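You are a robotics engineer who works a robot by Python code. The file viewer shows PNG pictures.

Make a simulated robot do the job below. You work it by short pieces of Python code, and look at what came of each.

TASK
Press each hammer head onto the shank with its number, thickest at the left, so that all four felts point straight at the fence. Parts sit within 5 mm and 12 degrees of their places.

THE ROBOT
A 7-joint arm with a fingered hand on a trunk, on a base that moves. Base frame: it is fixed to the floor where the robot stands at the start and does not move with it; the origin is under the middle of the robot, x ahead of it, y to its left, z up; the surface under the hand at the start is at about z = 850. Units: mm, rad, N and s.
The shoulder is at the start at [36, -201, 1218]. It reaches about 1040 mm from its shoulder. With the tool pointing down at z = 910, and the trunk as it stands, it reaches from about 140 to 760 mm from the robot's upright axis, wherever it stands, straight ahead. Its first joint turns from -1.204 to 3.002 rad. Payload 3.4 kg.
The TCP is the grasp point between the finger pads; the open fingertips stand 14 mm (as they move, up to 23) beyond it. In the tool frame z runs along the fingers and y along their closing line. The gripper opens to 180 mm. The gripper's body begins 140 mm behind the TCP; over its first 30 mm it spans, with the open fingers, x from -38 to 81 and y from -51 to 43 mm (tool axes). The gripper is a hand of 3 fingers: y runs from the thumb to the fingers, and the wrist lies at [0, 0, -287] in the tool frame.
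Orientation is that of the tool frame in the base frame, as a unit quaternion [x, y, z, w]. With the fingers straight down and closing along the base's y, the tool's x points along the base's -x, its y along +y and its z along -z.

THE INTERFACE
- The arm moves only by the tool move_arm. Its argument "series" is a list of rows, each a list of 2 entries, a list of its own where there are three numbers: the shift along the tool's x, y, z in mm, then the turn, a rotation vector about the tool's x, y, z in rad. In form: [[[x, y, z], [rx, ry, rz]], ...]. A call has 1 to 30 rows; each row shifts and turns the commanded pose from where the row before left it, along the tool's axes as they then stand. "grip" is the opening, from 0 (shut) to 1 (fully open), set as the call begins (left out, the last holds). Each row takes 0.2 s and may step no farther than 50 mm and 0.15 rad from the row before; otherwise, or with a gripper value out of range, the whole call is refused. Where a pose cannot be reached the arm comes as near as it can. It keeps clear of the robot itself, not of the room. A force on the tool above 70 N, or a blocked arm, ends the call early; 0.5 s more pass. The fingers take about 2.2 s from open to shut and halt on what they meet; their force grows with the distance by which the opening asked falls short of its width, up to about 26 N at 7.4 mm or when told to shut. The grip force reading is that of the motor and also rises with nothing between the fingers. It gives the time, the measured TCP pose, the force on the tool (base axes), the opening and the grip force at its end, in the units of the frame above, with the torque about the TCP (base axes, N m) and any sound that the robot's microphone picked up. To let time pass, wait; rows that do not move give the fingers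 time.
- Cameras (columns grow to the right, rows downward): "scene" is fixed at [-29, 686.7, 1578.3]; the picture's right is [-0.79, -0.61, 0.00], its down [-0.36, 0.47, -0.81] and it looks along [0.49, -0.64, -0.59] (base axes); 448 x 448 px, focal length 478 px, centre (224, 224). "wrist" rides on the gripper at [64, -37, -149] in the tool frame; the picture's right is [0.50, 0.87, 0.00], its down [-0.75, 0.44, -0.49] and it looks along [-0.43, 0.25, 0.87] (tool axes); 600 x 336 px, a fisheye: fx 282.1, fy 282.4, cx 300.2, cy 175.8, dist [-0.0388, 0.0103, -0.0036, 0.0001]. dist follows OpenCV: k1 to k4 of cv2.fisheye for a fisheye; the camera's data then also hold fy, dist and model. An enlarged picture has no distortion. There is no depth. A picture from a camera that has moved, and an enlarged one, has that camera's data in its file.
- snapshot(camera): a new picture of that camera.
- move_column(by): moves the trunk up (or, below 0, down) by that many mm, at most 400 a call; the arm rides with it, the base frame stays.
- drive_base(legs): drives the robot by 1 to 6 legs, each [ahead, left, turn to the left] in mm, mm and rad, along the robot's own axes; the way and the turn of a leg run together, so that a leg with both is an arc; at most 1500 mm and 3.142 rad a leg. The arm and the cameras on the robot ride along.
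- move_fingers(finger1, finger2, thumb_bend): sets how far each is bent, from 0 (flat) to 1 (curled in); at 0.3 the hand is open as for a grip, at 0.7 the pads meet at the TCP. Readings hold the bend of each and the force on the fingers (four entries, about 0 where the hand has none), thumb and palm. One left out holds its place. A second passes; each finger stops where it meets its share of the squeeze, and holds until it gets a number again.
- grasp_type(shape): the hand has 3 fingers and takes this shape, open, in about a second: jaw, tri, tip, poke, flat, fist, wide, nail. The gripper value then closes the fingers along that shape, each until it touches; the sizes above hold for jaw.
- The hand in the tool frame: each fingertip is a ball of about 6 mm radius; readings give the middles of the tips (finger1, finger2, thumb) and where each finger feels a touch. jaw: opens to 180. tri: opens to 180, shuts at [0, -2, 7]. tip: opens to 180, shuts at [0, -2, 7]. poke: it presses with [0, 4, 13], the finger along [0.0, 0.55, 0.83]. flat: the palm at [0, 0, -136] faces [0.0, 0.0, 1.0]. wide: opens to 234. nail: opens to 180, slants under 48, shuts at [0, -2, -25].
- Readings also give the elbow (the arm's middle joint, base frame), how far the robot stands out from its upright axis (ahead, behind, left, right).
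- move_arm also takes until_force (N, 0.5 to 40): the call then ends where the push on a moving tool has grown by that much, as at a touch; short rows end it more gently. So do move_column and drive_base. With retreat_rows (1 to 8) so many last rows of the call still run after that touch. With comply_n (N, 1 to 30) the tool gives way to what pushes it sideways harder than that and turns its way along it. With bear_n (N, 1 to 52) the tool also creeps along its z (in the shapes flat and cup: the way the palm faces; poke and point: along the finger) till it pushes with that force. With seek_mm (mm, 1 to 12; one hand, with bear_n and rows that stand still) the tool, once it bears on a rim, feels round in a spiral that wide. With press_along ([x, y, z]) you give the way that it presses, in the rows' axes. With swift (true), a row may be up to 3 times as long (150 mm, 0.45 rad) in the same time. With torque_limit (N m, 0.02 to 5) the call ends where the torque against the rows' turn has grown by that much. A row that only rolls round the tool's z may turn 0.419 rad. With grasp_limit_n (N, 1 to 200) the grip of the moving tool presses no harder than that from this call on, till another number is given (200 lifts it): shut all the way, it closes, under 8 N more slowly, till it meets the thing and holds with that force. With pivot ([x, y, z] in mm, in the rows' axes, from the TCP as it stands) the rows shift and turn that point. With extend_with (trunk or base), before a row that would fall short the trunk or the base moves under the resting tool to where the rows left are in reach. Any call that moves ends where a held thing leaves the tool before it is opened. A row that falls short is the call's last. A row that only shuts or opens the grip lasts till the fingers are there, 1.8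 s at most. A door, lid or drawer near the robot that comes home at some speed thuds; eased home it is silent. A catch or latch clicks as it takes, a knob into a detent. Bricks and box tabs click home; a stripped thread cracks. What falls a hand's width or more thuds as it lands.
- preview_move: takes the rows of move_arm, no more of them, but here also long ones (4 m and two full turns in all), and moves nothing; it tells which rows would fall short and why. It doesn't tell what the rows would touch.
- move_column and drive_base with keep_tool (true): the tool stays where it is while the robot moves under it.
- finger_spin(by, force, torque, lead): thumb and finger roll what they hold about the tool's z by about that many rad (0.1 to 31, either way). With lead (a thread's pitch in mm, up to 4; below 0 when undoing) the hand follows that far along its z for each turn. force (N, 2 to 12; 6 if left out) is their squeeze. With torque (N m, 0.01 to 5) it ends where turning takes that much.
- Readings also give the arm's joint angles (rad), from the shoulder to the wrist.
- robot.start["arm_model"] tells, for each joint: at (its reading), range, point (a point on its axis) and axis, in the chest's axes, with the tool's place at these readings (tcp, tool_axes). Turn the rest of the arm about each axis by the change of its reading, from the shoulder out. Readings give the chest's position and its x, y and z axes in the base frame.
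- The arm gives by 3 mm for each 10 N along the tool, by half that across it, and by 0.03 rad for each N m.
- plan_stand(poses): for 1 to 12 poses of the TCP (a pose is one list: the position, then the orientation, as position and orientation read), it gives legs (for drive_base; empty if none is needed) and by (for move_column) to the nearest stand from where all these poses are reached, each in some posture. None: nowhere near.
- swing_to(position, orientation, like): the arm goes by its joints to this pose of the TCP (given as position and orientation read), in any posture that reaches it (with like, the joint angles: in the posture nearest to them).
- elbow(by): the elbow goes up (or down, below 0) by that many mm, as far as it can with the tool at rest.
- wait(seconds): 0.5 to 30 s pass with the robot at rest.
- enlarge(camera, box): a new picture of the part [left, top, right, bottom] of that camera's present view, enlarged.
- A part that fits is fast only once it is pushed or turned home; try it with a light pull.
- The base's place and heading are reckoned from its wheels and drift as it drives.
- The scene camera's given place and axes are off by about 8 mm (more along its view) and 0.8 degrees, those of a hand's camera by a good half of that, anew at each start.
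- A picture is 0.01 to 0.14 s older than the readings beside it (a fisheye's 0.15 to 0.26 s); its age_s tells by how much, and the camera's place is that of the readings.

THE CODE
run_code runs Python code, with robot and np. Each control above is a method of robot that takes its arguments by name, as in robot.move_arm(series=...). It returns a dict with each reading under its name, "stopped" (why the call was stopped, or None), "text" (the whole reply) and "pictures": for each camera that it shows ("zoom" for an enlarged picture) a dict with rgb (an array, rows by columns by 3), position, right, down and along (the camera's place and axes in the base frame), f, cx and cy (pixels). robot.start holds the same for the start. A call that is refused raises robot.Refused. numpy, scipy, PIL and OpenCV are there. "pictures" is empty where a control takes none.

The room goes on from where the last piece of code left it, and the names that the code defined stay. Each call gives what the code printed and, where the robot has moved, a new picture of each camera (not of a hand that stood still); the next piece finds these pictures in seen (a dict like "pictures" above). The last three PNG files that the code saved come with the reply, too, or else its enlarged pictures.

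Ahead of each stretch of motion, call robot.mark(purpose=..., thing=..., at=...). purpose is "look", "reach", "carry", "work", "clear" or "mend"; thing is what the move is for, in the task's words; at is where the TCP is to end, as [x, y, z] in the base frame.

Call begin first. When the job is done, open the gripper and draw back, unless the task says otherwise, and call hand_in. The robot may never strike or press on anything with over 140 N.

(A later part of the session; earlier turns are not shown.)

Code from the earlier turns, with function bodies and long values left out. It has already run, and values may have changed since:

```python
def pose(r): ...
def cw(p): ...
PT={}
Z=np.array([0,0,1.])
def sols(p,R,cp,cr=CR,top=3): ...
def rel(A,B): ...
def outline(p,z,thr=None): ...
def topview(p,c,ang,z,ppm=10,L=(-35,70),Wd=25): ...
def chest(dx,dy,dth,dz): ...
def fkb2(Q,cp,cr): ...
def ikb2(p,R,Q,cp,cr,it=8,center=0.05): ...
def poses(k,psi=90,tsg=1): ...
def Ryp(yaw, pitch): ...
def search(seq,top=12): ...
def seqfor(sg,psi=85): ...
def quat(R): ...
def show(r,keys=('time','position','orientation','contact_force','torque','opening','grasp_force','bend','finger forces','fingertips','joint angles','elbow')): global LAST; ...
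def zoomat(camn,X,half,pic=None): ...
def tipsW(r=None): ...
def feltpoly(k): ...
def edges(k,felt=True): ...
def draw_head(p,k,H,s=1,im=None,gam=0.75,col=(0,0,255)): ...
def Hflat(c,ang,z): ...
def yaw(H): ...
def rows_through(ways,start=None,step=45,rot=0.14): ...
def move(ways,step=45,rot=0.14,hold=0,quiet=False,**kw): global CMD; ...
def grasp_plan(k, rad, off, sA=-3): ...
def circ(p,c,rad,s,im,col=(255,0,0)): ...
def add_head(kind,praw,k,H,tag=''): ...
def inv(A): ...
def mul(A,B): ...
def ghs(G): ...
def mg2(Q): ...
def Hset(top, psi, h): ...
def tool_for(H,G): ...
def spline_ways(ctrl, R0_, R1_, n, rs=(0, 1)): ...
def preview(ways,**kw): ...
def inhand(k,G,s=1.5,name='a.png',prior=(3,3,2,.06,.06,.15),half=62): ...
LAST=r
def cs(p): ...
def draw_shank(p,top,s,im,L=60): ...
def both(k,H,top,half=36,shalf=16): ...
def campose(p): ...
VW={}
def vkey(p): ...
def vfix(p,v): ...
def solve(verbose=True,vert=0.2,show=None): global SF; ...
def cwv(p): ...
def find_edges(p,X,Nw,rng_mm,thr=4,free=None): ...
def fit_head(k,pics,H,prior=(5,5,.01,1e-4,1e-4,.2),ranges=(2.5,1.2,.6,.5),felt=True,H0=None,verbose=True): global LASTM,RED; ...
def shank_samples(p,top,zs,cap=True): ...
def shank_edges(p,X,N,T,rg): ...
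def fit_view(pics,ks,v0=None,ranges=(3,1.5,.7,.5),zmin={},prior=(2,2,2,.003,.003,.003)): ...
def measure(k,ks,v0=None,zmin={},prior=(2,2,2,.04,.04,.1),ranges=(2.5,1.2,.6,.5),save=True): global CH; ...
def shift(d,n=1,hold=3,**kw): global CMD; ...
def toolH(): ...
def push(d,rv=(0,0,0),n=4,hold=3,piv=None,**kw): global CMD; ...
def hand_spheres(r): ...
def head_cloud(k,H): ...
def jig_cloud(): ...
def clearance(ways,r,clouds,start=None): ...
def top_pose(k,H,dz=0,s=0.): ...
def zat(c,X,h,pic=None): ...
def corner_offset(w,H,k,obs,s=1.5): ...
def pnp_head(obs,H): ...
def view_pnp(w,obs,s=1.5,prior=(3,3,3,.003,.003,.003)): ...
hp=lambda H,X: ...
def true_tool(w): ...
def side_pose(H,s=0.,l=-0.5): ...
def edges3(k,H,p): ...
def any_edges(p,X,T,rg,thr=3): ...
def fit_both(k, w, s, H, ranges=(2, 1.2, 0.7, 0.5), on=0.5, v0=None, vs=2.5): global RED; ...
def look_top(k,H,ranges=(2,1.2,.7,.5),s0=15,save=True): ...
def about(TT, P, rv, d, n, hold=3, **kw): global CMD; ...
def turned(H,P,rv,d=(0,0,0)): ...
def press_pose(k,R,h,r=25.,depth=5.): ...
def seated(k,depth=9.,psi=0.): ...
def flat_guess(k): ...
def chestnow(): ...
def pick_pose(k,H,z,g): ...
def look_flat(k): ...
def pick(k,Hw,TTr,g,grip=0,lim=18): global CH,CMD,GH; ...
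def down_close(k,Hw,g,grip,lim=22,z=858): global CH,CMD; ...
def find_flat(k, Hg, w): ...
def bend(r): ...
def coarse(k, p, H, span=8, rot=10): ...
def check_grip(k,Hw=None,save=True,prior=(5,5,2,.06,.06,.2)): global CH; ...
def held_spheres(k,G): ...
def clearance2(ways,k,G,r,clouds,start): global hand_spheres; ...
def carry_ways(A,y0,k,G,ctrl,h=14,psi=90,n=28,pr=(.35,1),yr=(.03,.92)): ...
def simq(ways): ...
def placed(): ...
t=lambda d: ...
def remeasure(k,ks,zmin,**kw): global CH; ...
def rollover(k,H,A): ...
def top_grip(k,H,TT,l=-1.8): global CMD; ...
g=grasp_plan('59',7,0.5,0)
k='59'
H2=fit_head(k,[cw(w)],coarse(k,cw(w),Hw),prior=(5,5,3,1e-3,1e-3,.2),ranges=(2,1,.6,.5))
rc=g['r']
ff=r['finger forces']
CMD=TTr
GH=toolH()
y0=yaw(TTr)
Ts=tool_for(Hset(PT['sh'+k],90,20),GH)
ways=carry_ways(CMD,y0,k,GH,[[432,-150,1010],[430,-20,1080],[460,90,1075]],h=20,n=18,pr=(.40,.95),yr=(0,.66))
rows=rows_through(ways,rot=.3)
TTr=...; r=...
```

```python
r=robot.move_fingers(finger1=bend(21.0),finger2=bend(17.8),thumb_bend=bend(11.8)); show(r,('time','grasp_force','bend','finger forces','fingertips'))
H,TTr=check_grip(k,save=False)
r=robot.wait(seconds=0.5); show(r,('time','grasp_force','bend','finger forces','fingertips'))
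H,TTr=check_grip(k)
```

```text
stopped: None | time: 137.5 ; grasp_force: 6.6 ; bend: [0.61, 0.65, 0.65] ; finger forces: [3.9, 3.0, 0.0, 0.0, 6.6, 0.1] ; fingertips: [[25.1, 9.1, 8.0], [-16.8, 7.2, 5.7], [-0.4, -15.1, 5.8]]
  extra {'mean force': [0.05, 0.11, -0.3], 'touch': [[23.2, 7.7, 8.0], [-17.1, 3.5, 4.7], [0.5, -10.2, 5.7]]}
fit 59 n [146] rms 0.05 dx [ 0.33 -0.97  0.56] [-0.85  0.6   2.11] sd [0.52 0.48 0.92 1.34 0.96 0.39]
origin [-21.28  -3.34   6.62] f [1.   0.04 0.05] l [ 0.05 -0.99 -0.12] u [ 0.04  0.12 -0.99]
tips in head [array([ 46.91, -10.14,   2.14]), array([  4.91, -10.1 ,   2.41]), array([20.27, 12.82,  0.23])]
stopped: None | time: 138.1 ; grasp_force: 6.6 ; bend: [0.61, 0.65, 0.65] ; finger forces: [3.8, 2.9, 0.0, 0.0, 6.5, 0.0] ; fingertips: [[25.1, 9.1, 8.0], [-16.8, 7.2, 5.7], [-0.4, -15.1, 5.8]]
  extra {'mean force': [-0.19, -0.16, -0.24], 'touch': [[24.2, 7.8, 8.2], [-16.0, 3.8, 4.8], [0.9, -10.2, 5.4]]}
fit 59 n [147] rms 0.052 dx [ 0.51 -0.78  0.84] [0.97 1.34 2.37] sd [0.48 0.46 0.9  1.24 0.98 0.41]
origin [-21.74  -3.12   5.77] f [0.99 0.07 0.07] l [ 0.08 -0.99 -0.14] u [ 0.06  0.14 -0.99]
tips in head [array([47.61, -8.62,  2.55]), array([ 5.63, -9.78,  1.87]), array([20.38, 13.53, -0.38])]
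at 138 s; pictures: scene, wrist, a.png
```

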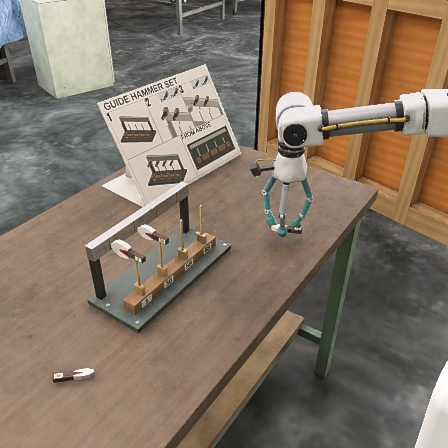

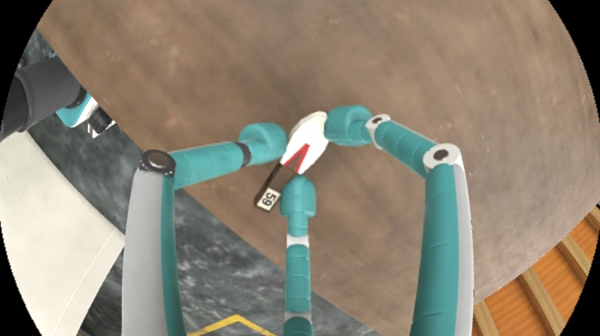

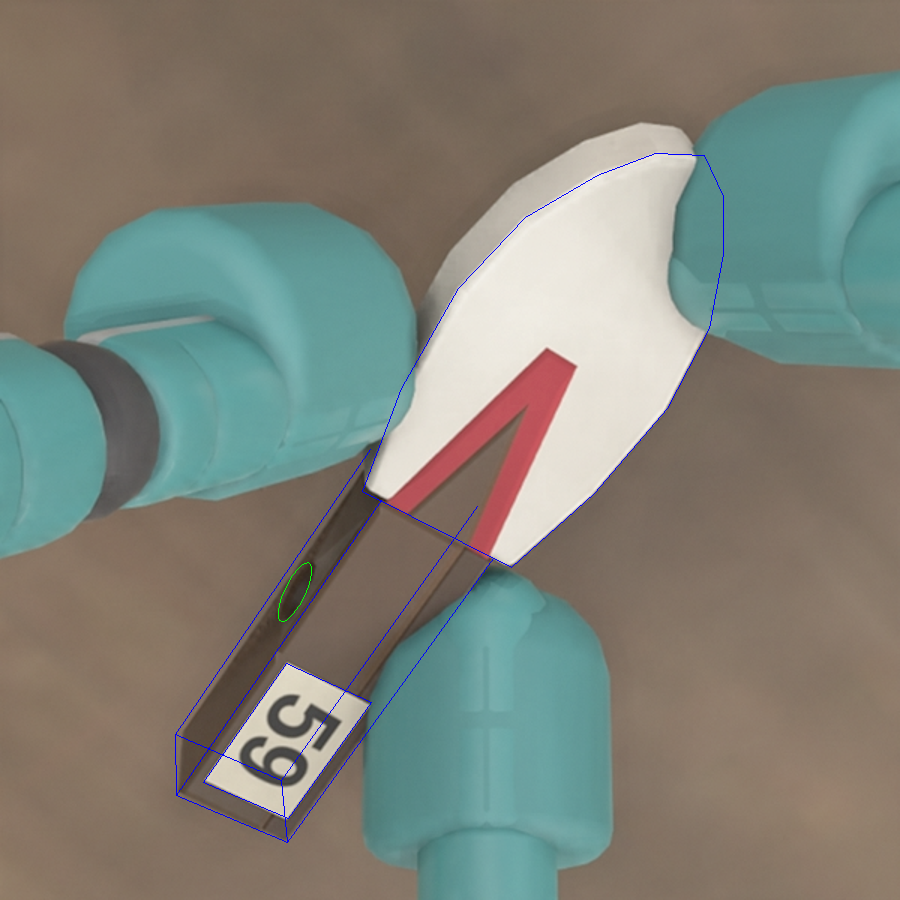

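```python
CMD=TTr; GH=toolH(); y0=yaw(TTr)
Ts=tool_for(Hset(PT['sh'+k],90,20),GH); print(Ts[0],Ts[1])
ways=carry_ways(CMD,y0,k,GH,[[432,-150,1010],[430,-20,1080],[460,90,1075]],h=20,n=18,pr=(.40,.95),yr=(0,.66))
clearance2(ways,k,GH,20,{'heads':placed(),'jig':jig_cloud()},CMD)
rows=rows_through(ways,rot=.3); t=robot.preview_move(series=rows)['text']; print(t)
if 'every row is in reach' in t:
    robot.mark(purpose='carry',thing='hammer head 59',at=[float(x) for x in Ts[0]-Z*23])
    r=move(ways,rot=.3,hold=3,swift=True)
    H,TTr=check_grip(k,save=False)
    Hb=measure(k,[k,'88','30'],zmin={'30':25})
```

```text
[ 540.25   99.89 1018.25] [[-0.13 -0.15  0.98]
 [ 0.99  0.06  0.14]
 [-0.08  0.99  0.14]]
heads [230, 229, 226, 225, 208, 184, 161, 139, 120, 103, 88, 73, 59, 48, 39, 33, 27, 22]
jig [123, 130, 125, 120, 105, 92, 85, 83, 83, 82, 75, 65, 52, 36, 23, 13, 6, 5]
table [31, 61, 88, 112, 132, 149, 162, 172, 176, 175, 172, 167, 160, 152, 138, 119, 79, 66]
every row is in reach
fingertips at the last pose, as now bent (base frame): [[543.0, 125.0, 1026.0], [546.0, 83.0, 1028.0], [548.0, 99.0, 1004.0]]
stopped: None | time: 142.3 ; position: [538.9, 99.5, 1017.4] ; orientation: [0.41, 0.512, 0.55, 0.516] ; contact_force: [0.0, 0.2, -0.2] ; torque: [-0.01, -0.01, -0.01] ; opening: 19.3 ; grasp_force: 6.4 ; bend: [0.61, 0.65, 0.65] ; finger forces: [3.6, 2.7, 0.1, 0.0, 6.4, 0.0] ; fingertips: [[23.7, 9.2, 8.0], [-16.8, 7.2, 5.7], [-0.4, -15.1, 5.8]] ; joint angles: [1.318, 1.08, -2.061, 2.035, -0.993, -1.201, 2.194] ; elbow: [127.2, -231.1, 1142.1]
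  extra {'mean force': [0.02, 0.23, -0.35], 'touch': [[24.2, 8.2, 8.1], [-17.2, 3.3, 5.1], [1.2, -11.4, 6.0]], "joints allow a turn about the tool's z of": [0.873, -5.236]}
fit 59 n [142] rms 0.07 dx [-0.71 -2.21 -2.2 ] [-0.62  0.51  2.52] sd [0.52 0.53 1.   1.36 1.01 0.44]
origin [-23.76  -2.14   8.01] f [0.99 0.07 0.08] l [ 0.08 -0.99 -0.13] u [ 0.07  0.13 -0.99]
tips in head [array([47.96, -7.47,  5.03]), array([ 7.37, -8.39,  4.04]), array([22.15, 14.94,  2.18])]
view [ 0.66  1.09 -2.04] [0.01 0.07 0.04] [('59', 5, 0), ('88', 32, 5), ('30', 24, 0)] rms 0.049 sd [0.37 0.41 0.62]
fit 59 n [144] rms 0.07 dx [-0.32 -0.27 -0.62] [-0.49  0.43 -0.18] sd [0.45 0.42 0.86 1.19 0.92 0.38]
fit 59 n [132, 87] rms 0.068 dx [-0.26 -0.35 -0.48] [-2.27  0.    0.03] sd [0.07 0.05 0.05 0.46 0.14 0.1 ]
mouth-top [ 2.03 -1.66 19.78] axis [ 0.02  0.01 -1.  ] yaw 89.4
mouth-top [ 2.07 -1.62 19.87] axis [ 0.05  0.   -1.  ] yaw 89.8
at 142 s; pictures: scene, wrist, a.png, b.png
```

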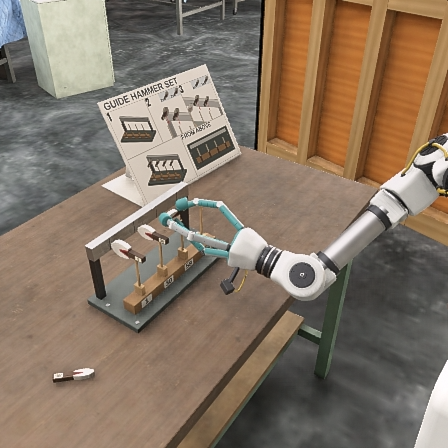

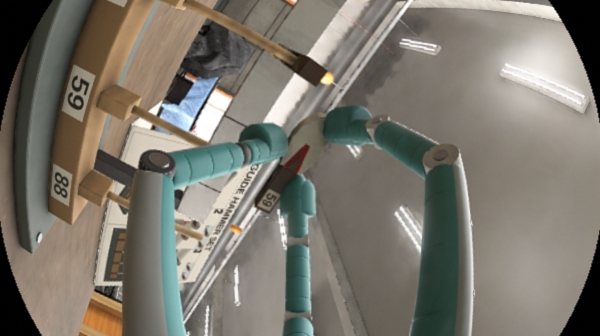

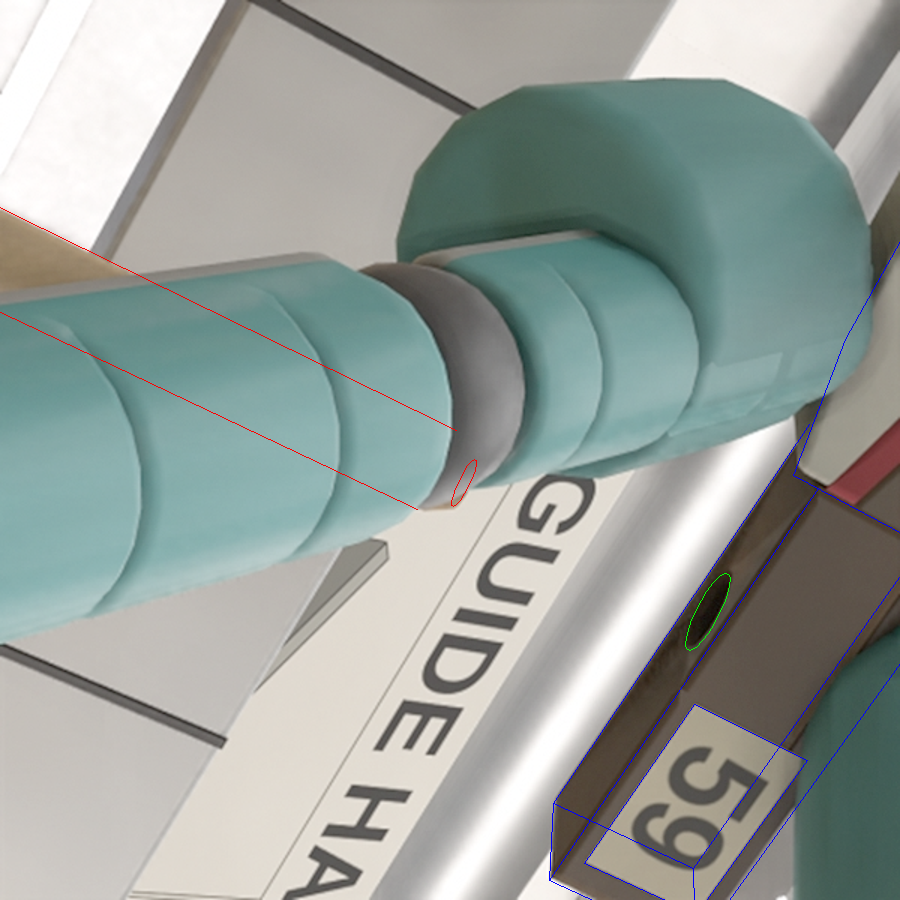

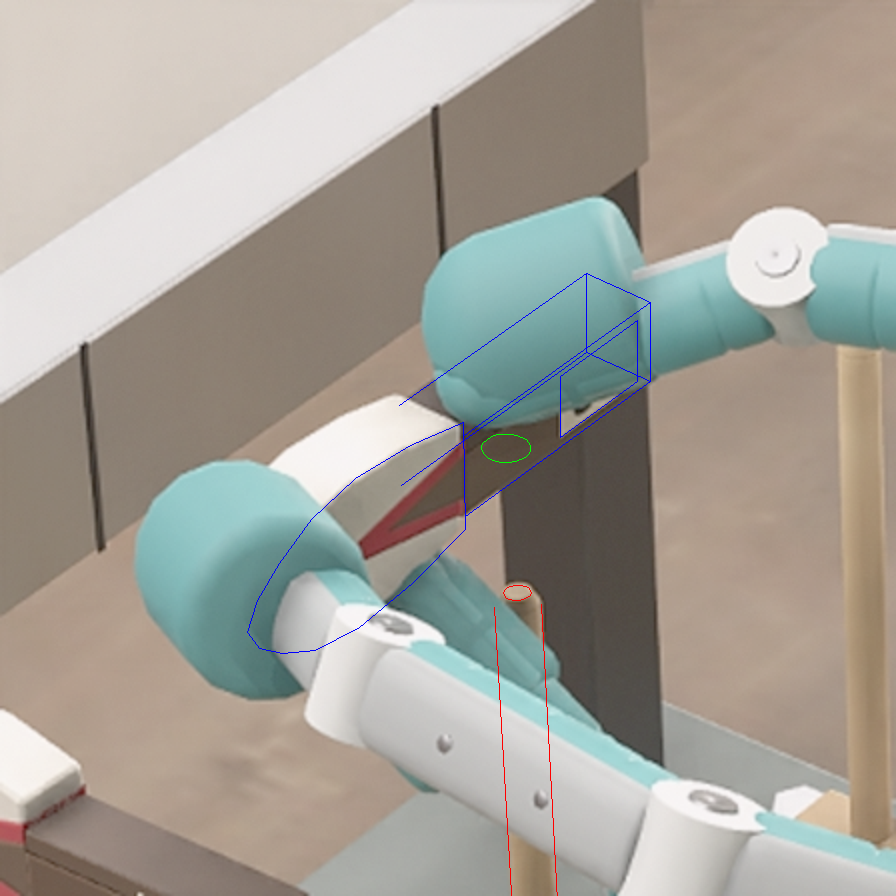

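```python
CMD=pose(LAST); r=shift([-2.0,1.6,-16.3],2)
Hb=remeasure(k,[k,'88','30'],{'30':25})
G=toolH(); print('tips in head',[G[1].T@(np.array(t)-G[0]) for t in LAST['fingertips']])
```

```text
stopped: None | time: 143.4 ; position: [537.9, 101.2, 1001.3] ; contact_force: [0.7, 0.1, 0.5] ; torque: [0.05, 0.0, -0.03] ; opening: 19.3 ; grasp_force: 6.4 ; finger forces: [3.6, 2.8, 0.0, 0.0, 6.4, 0.0] ; fingertips: [[23.7, 9.2, 8.0], [-16.8, 7.2, 5.7], [-0.4, -15.1, 5.8]]
  extra {'mean force': [-0.18, -0.07, -0.16], 'touch': [[24.1, 7.7, 8.4], [-16.7, 4.1, 4.9], [0.6, -11.2, 6.3]], "joints allow a turn about the tool's z of": [0.873, -5.411]}
view [-0.76  0.8  -0.29] [-0.06  0.01 -0.01] [('59', 21, 5), ('88', 52, 5), ('30', 20, 0)] rms 0.049 sd [0.35 0.36 0.53]
fit 59 n [140] rms 0.066 dx [ 0.38 -1.01 -0.69] [0.74 0.69 1.74] sd [0.46 0.43 0.92 1.31 0.96 0.37]
fit 59 n [130, 83] rms 0.068 dx [ 0.8  -0.76  0.17] [-0.11 -0.01  2.02] sd [0.07 0.05 0.06 0.48 0.14 0.1 ]
mouth-top [ 1.69 -0.31  4.87] axis [ 0.03  0.01 -1.  ] yaw 89.1
mouth-top [0.91 0.04 4.6 ] axis [ 0.05  0.   -1.  ] yaw 89.8
origin [-23.99  -1.91   8.34] f [0.99 0.07 0.08] l [ 0.07 -0.99 -0.09] u [ 0.08  0.09 -0.99]
tips in head [array([48.13, -7.44,  5.02]), array([ 7.54, -8.28,  4.01]), array([22.35, 15.09,  3.11])]
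at 143 s; pictures: scene, wrist, a.png, b.png
```

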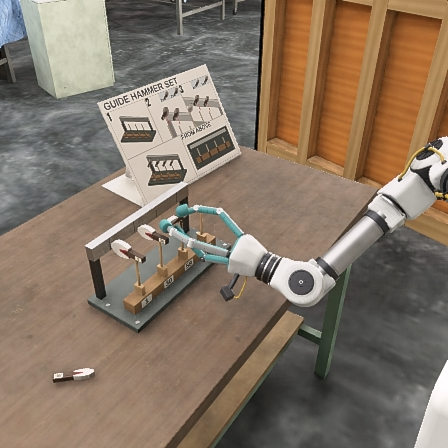

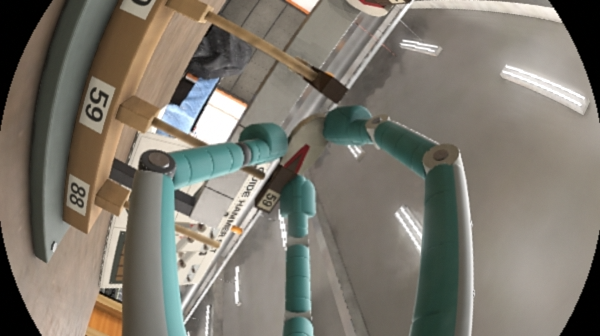

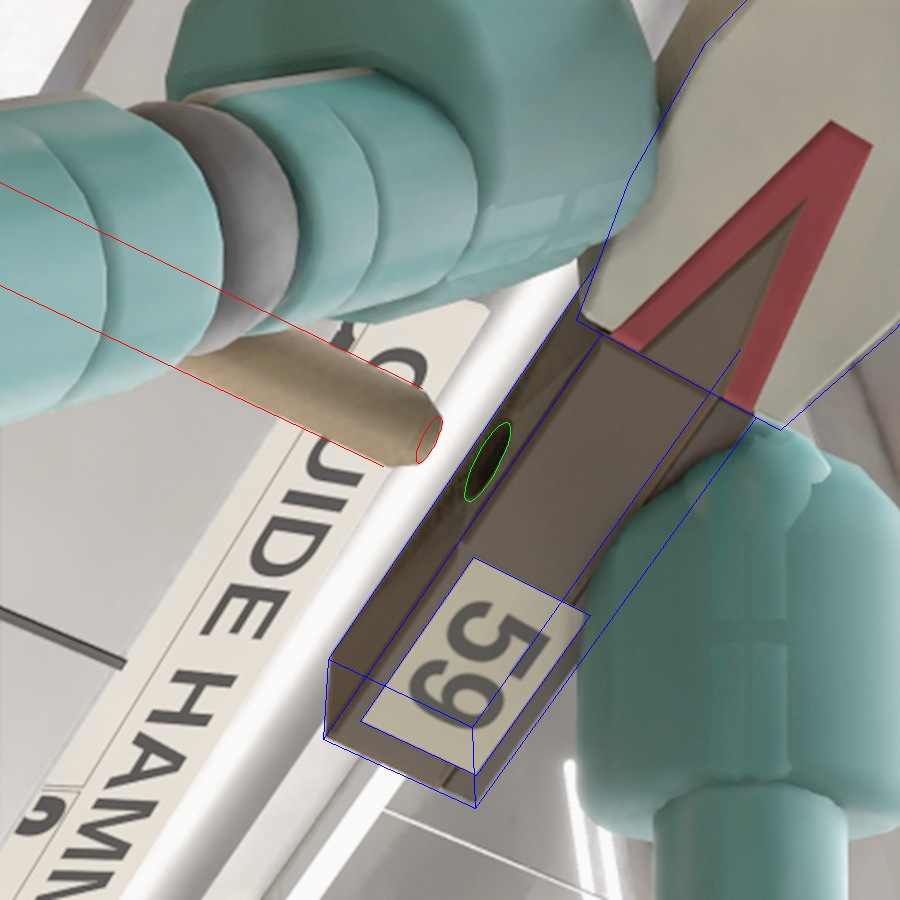

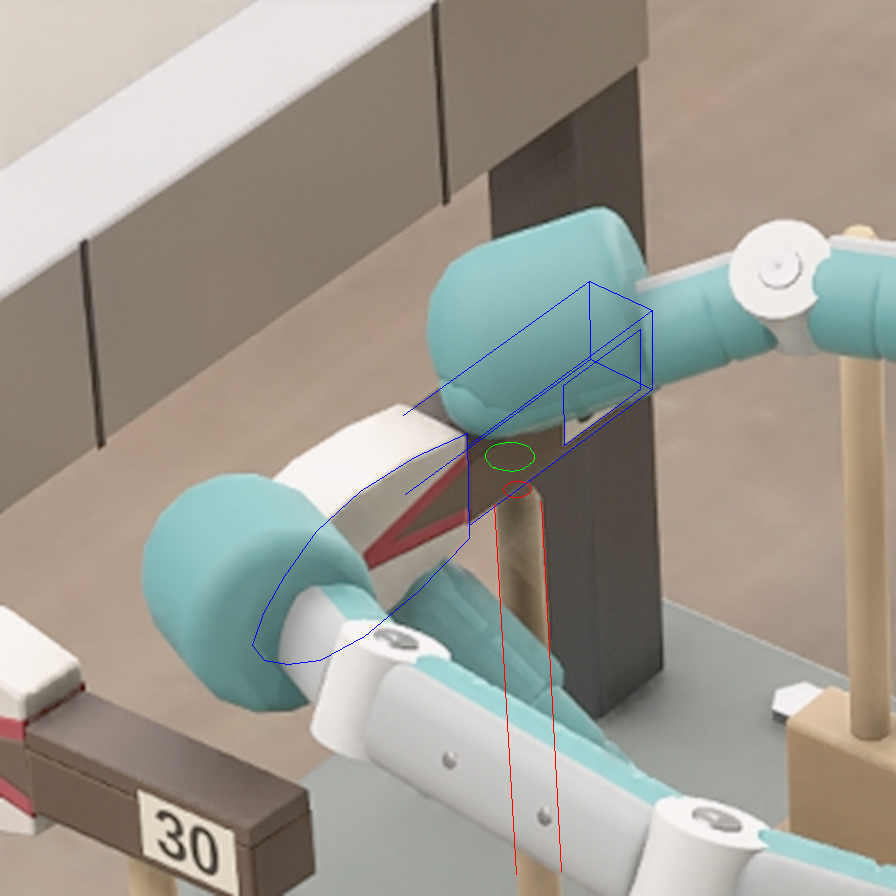

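```python
r=push([-1.0,0,-3.0],[0,0.03,0],n=2,hold=0)
r=shift([0,0,-9.6],8,hold=3,until_force=4.5)
Hb=remeasure(k,[k,'88','30'],{'30':25,k:14})
G=toolH(); print('tips in head',[G[1].T@(np.array(t)-G[0]) for t in LAST['fingertips']])
```

```text
stopped: None | time: 144.4 ; position: [536.0, 100.8, 999.1] ; contact_force: [0.0, -1.1, -0.1] ; torque: [0.02, 0.0, 0.0] ; grasp_force: 6.1 ; finger forces: [3.6, 2.8, 0.0, 0.0, 6.3, 0.0] ; fingertips: [[23.7, 9.2, 8.0], [-16.8, 7.2, 5.7], [-0.4, -15.1, 5.8]]
  extra {'touch': [[24.1, 8.4, 8.0], [-16.9, 3.8, 5.5], [1.4, -10.9, 6.2]], "joints allow a turn about the tool's z of": [0.873, -5.236]}
stopped: stopped in row 11: the force on the tool changed by as much as was asked; the commanded pose now lies on the row's line, as far along as the tool got | time: 147.6 ; position: [537.3, 100.5, 991.5] ; contact_force: [-0.3, 0.3, 3.8] ; torque: [-0.1, -0.05, 0.0] ; opening: 16.5 ; grasp_force: 4.6 ; finger forces: [0.0, 6.2, 0.0, 0.0, 2.4, 0.0] ; fingertips: [[17.1, 11.6, 7.0], [-15.6, 10.1, 10.5], [0.3, -14.6, 7.1]]
  extra {'mean force': [-0.34, -0.61, 3.17], 'touch': [None, [-16.3, 5.9, 8.9], [0.8, -9.9, 8.7]], "joints allow a turn about the tool's z of": [0.873, -5.411], 'stopped in row 11': "the force on the tool changed by as much as was asked; the commanded pose now lies on the row's line, as far along as the tool got"}
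view [-1.04  0.68 -0.66] [-0.03  0.05  0.04] [('59', 12, 0), ('88', 62, 5), ('30', 20, 0)] rms 0.069 sd [0.35 0.38 0.65]
fit 59 n [110] rms 0.061 dx [-1.73  0.19 -1.32] [ 8.73  6.38 -1.84] sd [0.38 0.32 0.71 1.37 1.04 0.43]
fit 59 n [114, 57] rms 0.077 dx [-1.42  0.71 -0.74] [11.39  7.32 -2.63] sd [0.07 0.07 0.07 0.72 0.21 0.12]
mouth-top [ 0.42 -0.45 -2.15] axis [-0.12 -0.06 -0.99] yaw 83.2
mouth-top [-0.43 -0.13 -2.67] axis [-0.17 -0.05 -0.98] yaw 82.1
origin [-23.5    0.48   9.34] f [ 0.98 -0.01  0.21] l [ 0.05 -0.96 -0.28] u [ 0.2   0.28 -0.94]
tips in head [array([39.15, -7.87, 13.5 ]), array([ 7.9 , -9.13,  3.24]), array([22.92, 16.33,  2.57])]
at 148 s; pictures: scene, wrist, a.png, b.png
```

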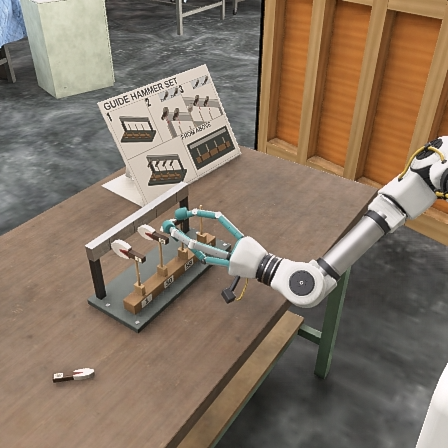

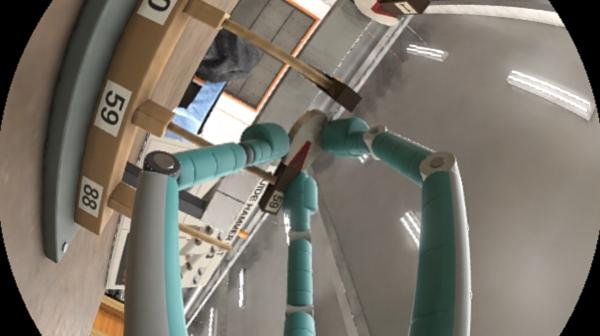

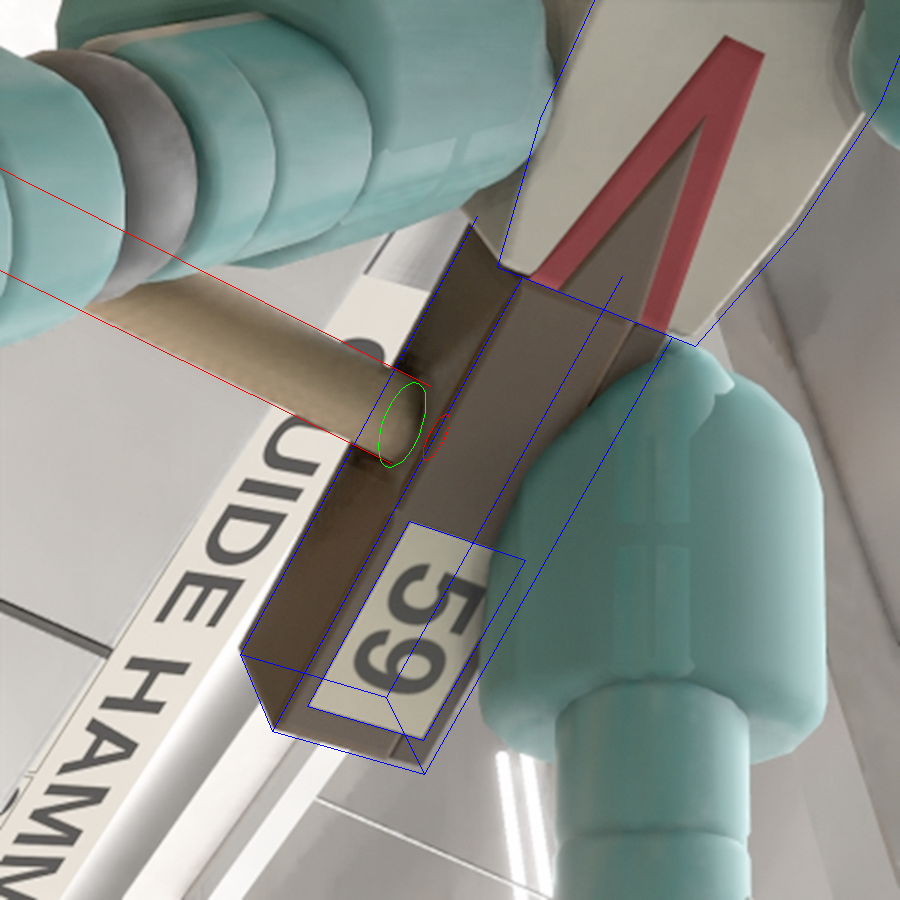

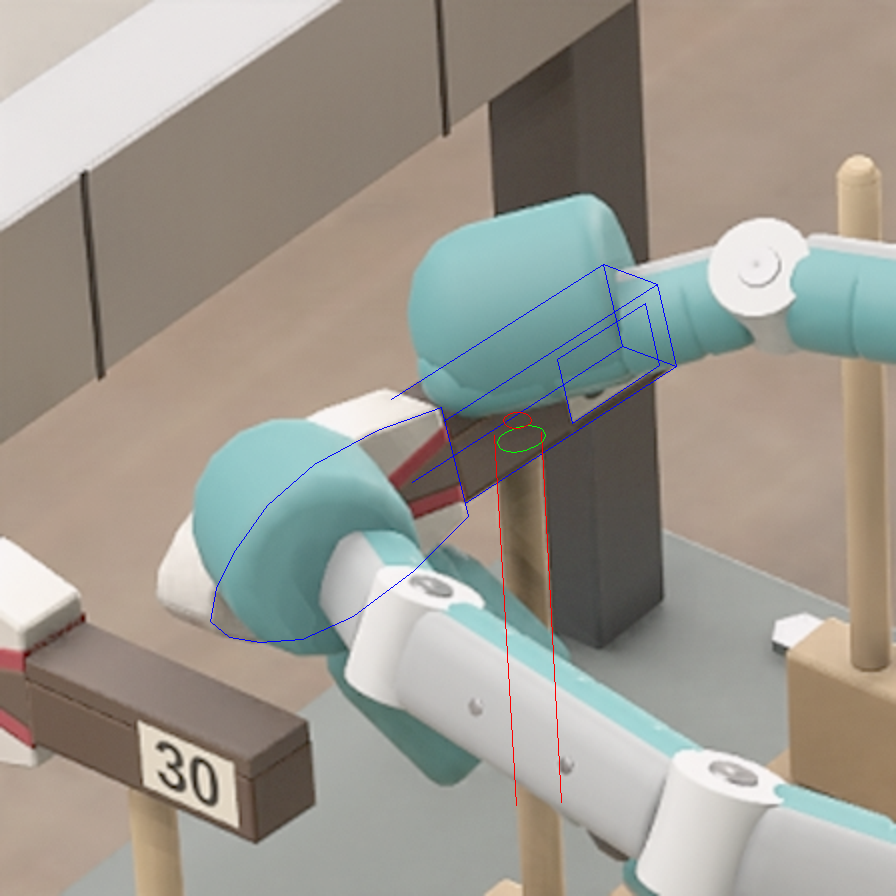

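```python
robot.mark(purpose='mend',thing='hammer head 59',at=[535,100,990])
r=robot.move_fingers(finger1=bend(32)); show(r,('time','position','contact_force','grasp_force','bend','finger forces','fingertips'))
Hb=remeasure(k,[k,'88','30'],{'30':25,k:14})
G=toolH(); print('tips in head',[G[1].T@(np.array(t)-G[0]) for t in LAST['fingertips']])
```

```text
stopped: None | time: 148.9 ; position: [537.1, 100.0, 991.9] ; contact_force: [0.2, -0.5, 5.2] ; grasp_force: 4.8 ; bend: [0.58, 0.64, 0.67] ; finger forces: [0.1, 7.1, 0.0, 0.0, 2.7, 0.1] ; fingertips: [[29.6, 17.4, 7.2], [-16.7, 9.2, 9.8], [0.1, -14.4, 8.3]]
  extra {'mean force': [-0.29, -0.09, 3.19], 'touch': [None, [-16.6, 4.7, 9.2], [0.7, -10.1, 9.6]]}
view [-1.17  0.7  -0.87] [-0.04  0.07  0.04] [('59', 11, 0), ('88', 67, 5), ('30', 18, 0)] rms 0.058 sd [0.35 0.38 0.64]
fit 59 n [148] rms 0.077 dx [ 0.48 -1.06 -1.09] [ 3.63 -1.23  2.94] sd [0.27 0.45 0.71 0.87 0.97 0.59]
fit 59 n [148, 59] rms 0.101 dx [ 0.44 -1.23 -1.4 ] [3.56 0.37 1.96] sd [0.11 0.13 0.19 0.59 0.43 0.27]
mouth-top [-0.09 -0.41 -3.09] axis [-0.23 -0.09 -0.97] yaw 83.8
mouth-top [ 0.25 -0.36 -2.97] axis [-0.23 -0.07 -0.97] yaw 82.0
origin [-23.33  -0.28  10.64] f [ 0.98 -0.03  0.2 ] l [ 0.04 -0.94 -0.34] u [ 0.2   0.34 -0.92]
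tips in head [array([ 50.49, -13.28,  20.02]), array([ 6.  , -8.34,  5.38]), array([22.91, 15.  ,  2.06])]
at 149 s; pictures: scene, wrist, a.png, b.png
```

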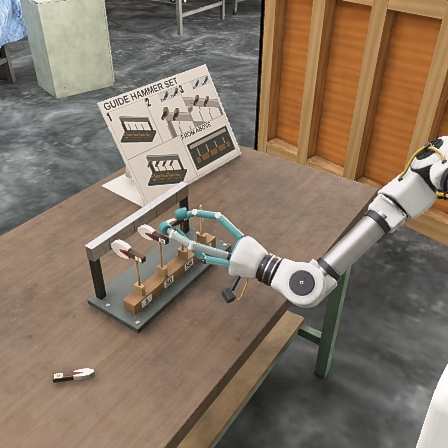

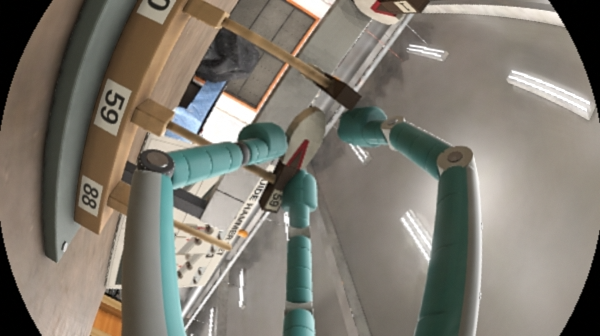

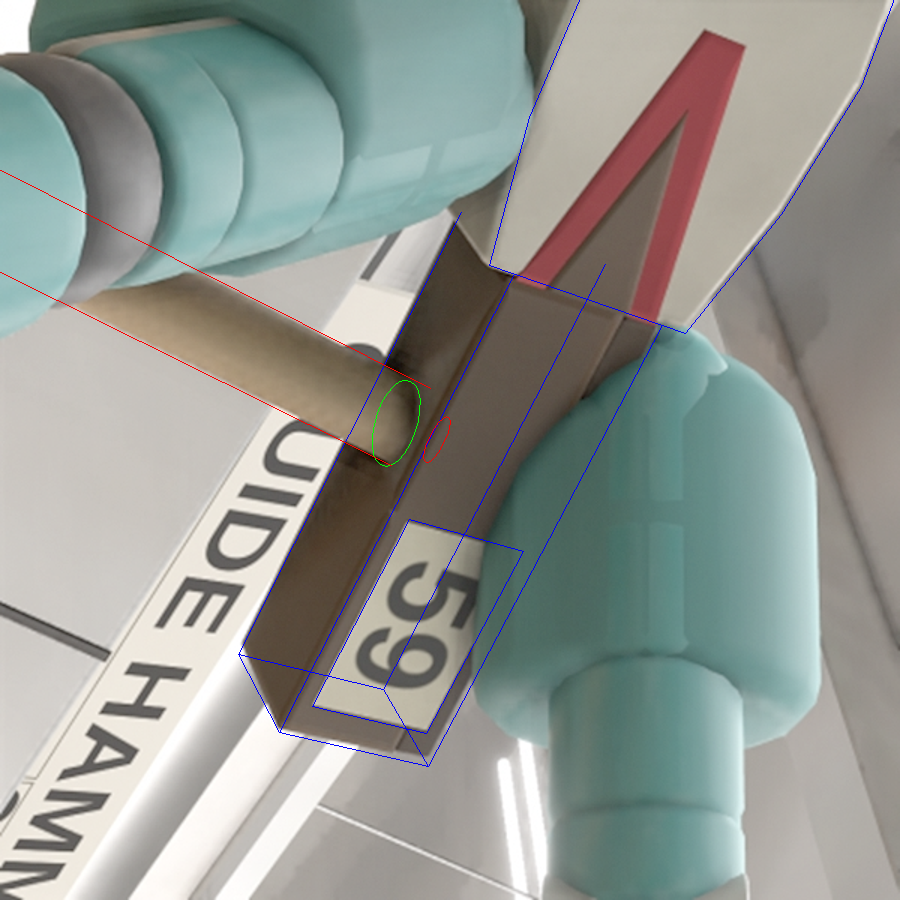

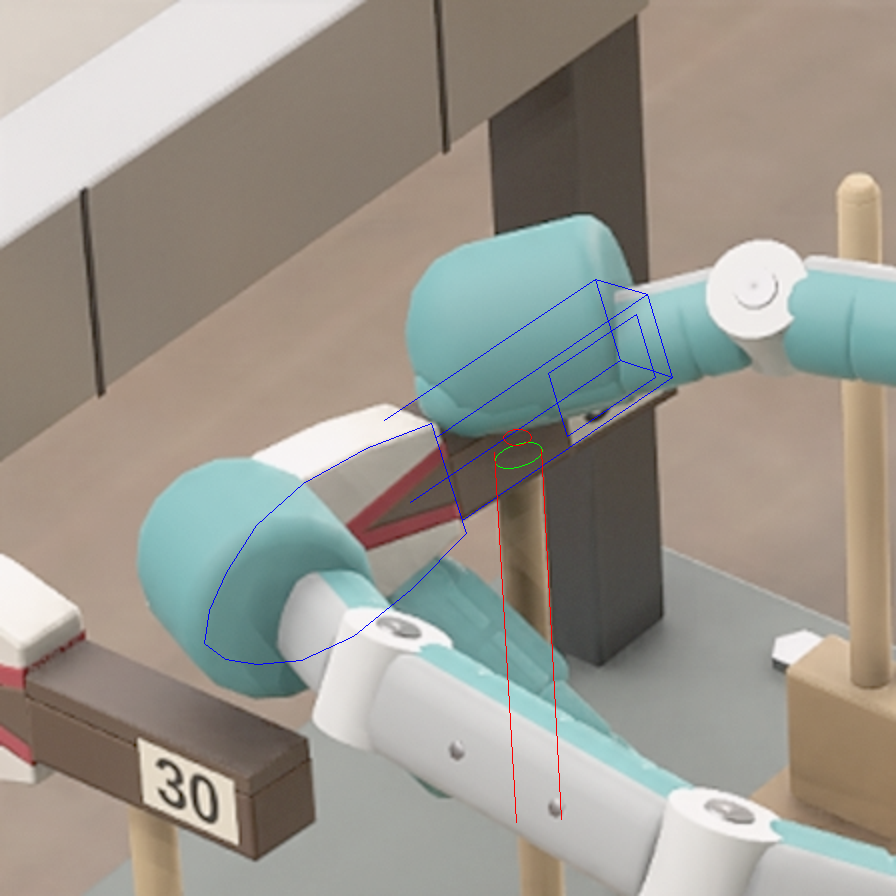

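```python
CMD=pose(LAST)
r=push([-4.0,0,-2.0],[0.06,-0.05,0],n=3,hold=2,until_force=5)
Hb=remeasure(k,[k,'88','30'],{'30':25,k:14})
G=toolH(); print('tips in head',[G[1].T@(np.array(t)-G[0]) for t in LAST['fingertips']])
```

```text
stopped: None | time: 150.2 ; position: [533.0, 99.5, 992.7] ; contact_force: [0.5, -1.8, 5.4] ; torque: [-0.13, -0.07, 0.0] ; grasp_force: 4.5 ; finger forces: [0.0, 7.6, 0.1, 0.0, 2.3, 0.0] ; fingertips: [[29.6, 17.4, 7.2], [-16.9, 9.5, 10.1], [0.1, -14.4, 8.3]]
  extra {'mean force': [0.68, -0.96, 5.36], 'touch': [None, [-15.6, 5.1, 10.1], [0.8, -10.6, 8.8]], "joints allow a turn about the tool's z of": [0.698, -5.411]}
view [ 0.72 -1.14 -0.39] [-0.04  0.06  0.03] [('59', 10, 0), ('88', 64, 5), ('30', 19, 0)] rms 0.046 sd [0.38 0.39 0.65]
fit 59 n [149] rms 0.073 dx [ 1.71 -1.33 -0.1 ] [-8.98 -3.83  3.36] sd [0.22 0.49 0.63 1.1  1.73 0.99]
fit 59 n [161, 40] rms 0.087 dx [ 1.94 -1.9  -0.88] [-9.63 -8.13  5.68] sd [0.1  0.17 0.18 0.86 0.37 0.2 ]
mouth-top [-2.46  0.53 -5.17] axis [-0.01  0.08 -1.  ] yaw 84.2
mouth-top [-1.5   0.38 -4.73] axis [ 0.    0.05 -1.  ] yaw 88.6
origin [-22.99  -0.94  11.43] f [0.99 0.06 0.1 ] l [ 0.08 -0.98 -0.16] u [ 0.09  0.17 -0.98]
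tips in head [array([ 52.95, -13.19,  11.9 ]), array([ 6.57, -9.57,  3.61]), array([21.76, 15.57,  2.83])]
at 150 s; pictures: scene, wrist, a.png, b.png
```

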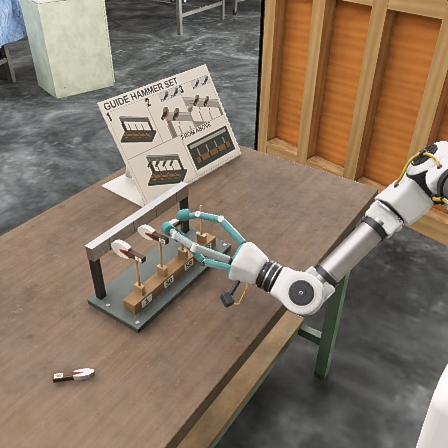

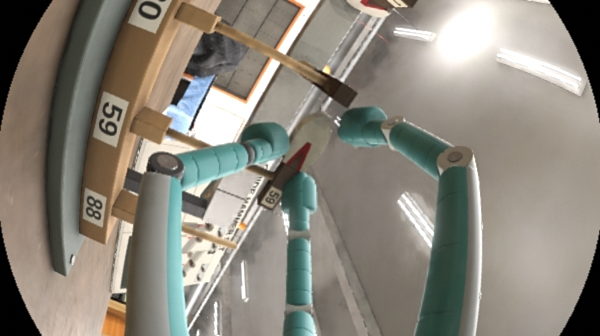

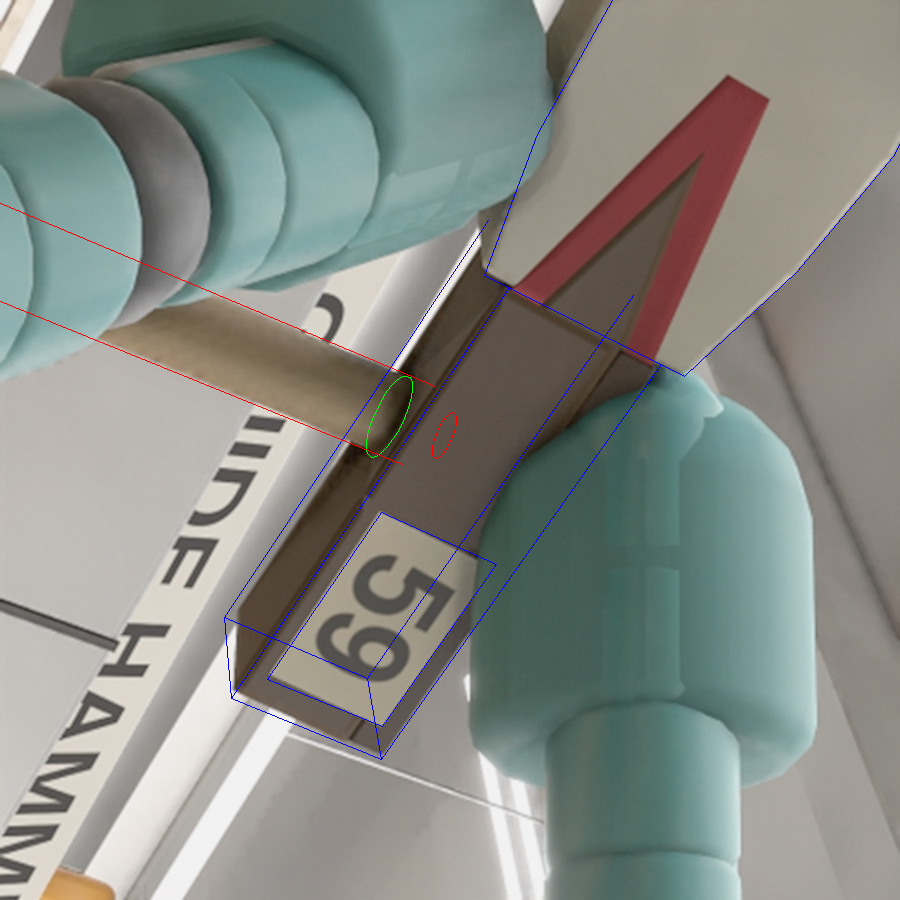

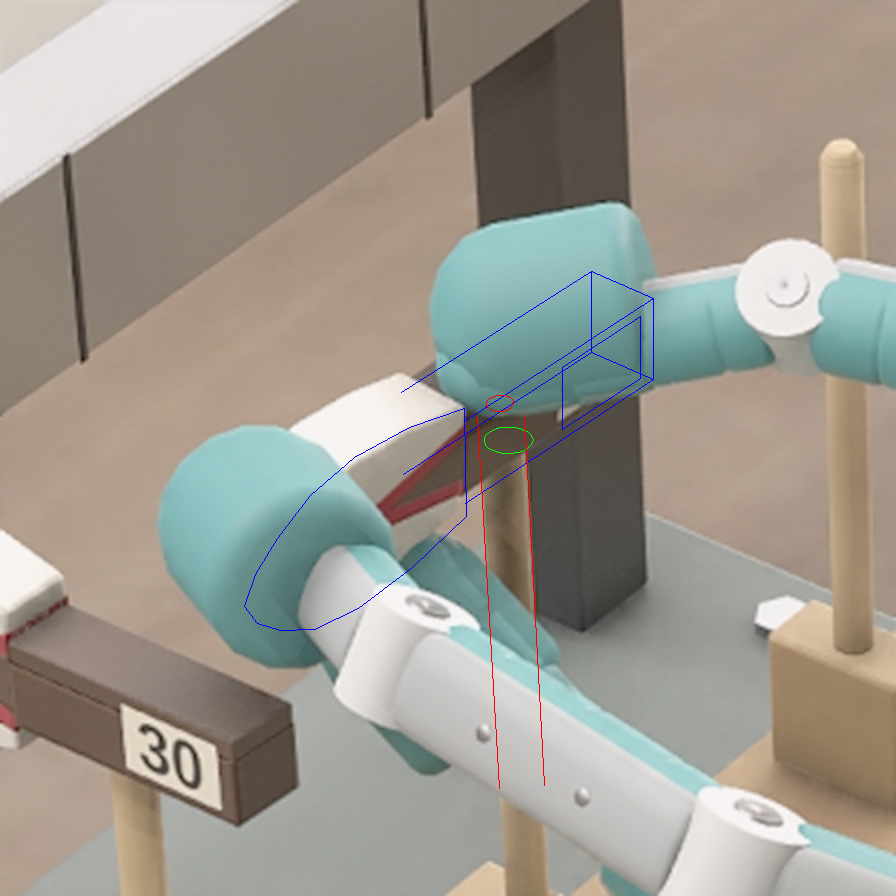

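```python
w=zat('wrist',Hb[0]+12*Hb[1][:,0],62); s=zat('scene',Hb[0]+12*Hb[1][:,0],26)
pic=robot.snapshot(camera='wrist')['pictures']['wrist']
pics=[zat('wrist',PT['sh'+k]+Z*2,45,pic)]+[zat('wrist',PT['sh'+j]-Z*15,36,pic) for j in ('88','30')]
fit_view(pics,[k,'88','30'],None,zmin={'30':25,k:14}); v0=VW[vkey(w)][:3].copy()
res=[]
for dep,psi,roll in [(3.3,92,0.05),(3.3,96,0.1),(3.3,88,0.0)]:
    H0=seated(k,dep,psi); H0=turned(H0,PT['sh'+k]-Z*2,np.array([0.03,-roll,0]))
    res.append(fit_both(k,w,s,H0,(2,1.2,.7,.5),v0=v0,vs=1.2))
H=res[0]
draw_head(cwv(w),k,H,1.5,gam=.6).save('a.png'); draw_shank(cs(s),PT['sh'+k],2,draw_head(cs(s),k,H,2,gam=.6)).save('b.png')
```

```text
view [ 0.72 -1.15 -0.38] [-0.04  0.06  0.03] [('59', 10, 0), ('88', 64, 5), ('30', 19, 0)] rms 0.044 sd [0.38 0.39 0.65]
n [(0, 62), (0, 90), (1, 48), (1, 36)] mouth-top [-0.3  -0.02 -3.81] axis [ 0.09  0.04 -0.99] yaw 89.8 view [ 0.47 -0.78 -0.38] sd [0.33 0.34 0.35 0.16 0.58 0.28 0.53 0.38 0.43]
n [(0, 62), (0, 90), (1, 48), (1, 36)] mouth-top [-0.3  -0.02 -3.81] axis [ 0.09  0.04 -0.99] yaw 89.8 view [ 0.44 -0.76 -0.39] sd [0.33 0.34 0.35 0.17 0.58 0.27 0.53 0.38 0.43]
n [(0, 63), (0, 90), (1, 48), (1, 37)] mouth-top [-0.3  -0.03 -3.81] axis [ 0.09  0.04 -0.99] yaw 89.8 view [ 0.48 -0.79 -0.38] sd [0.33 0.34 0.35 0.14 0.58 0.27 0.53 0.38 0.43]
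at 150 s; pictures: a.png, b.png
```

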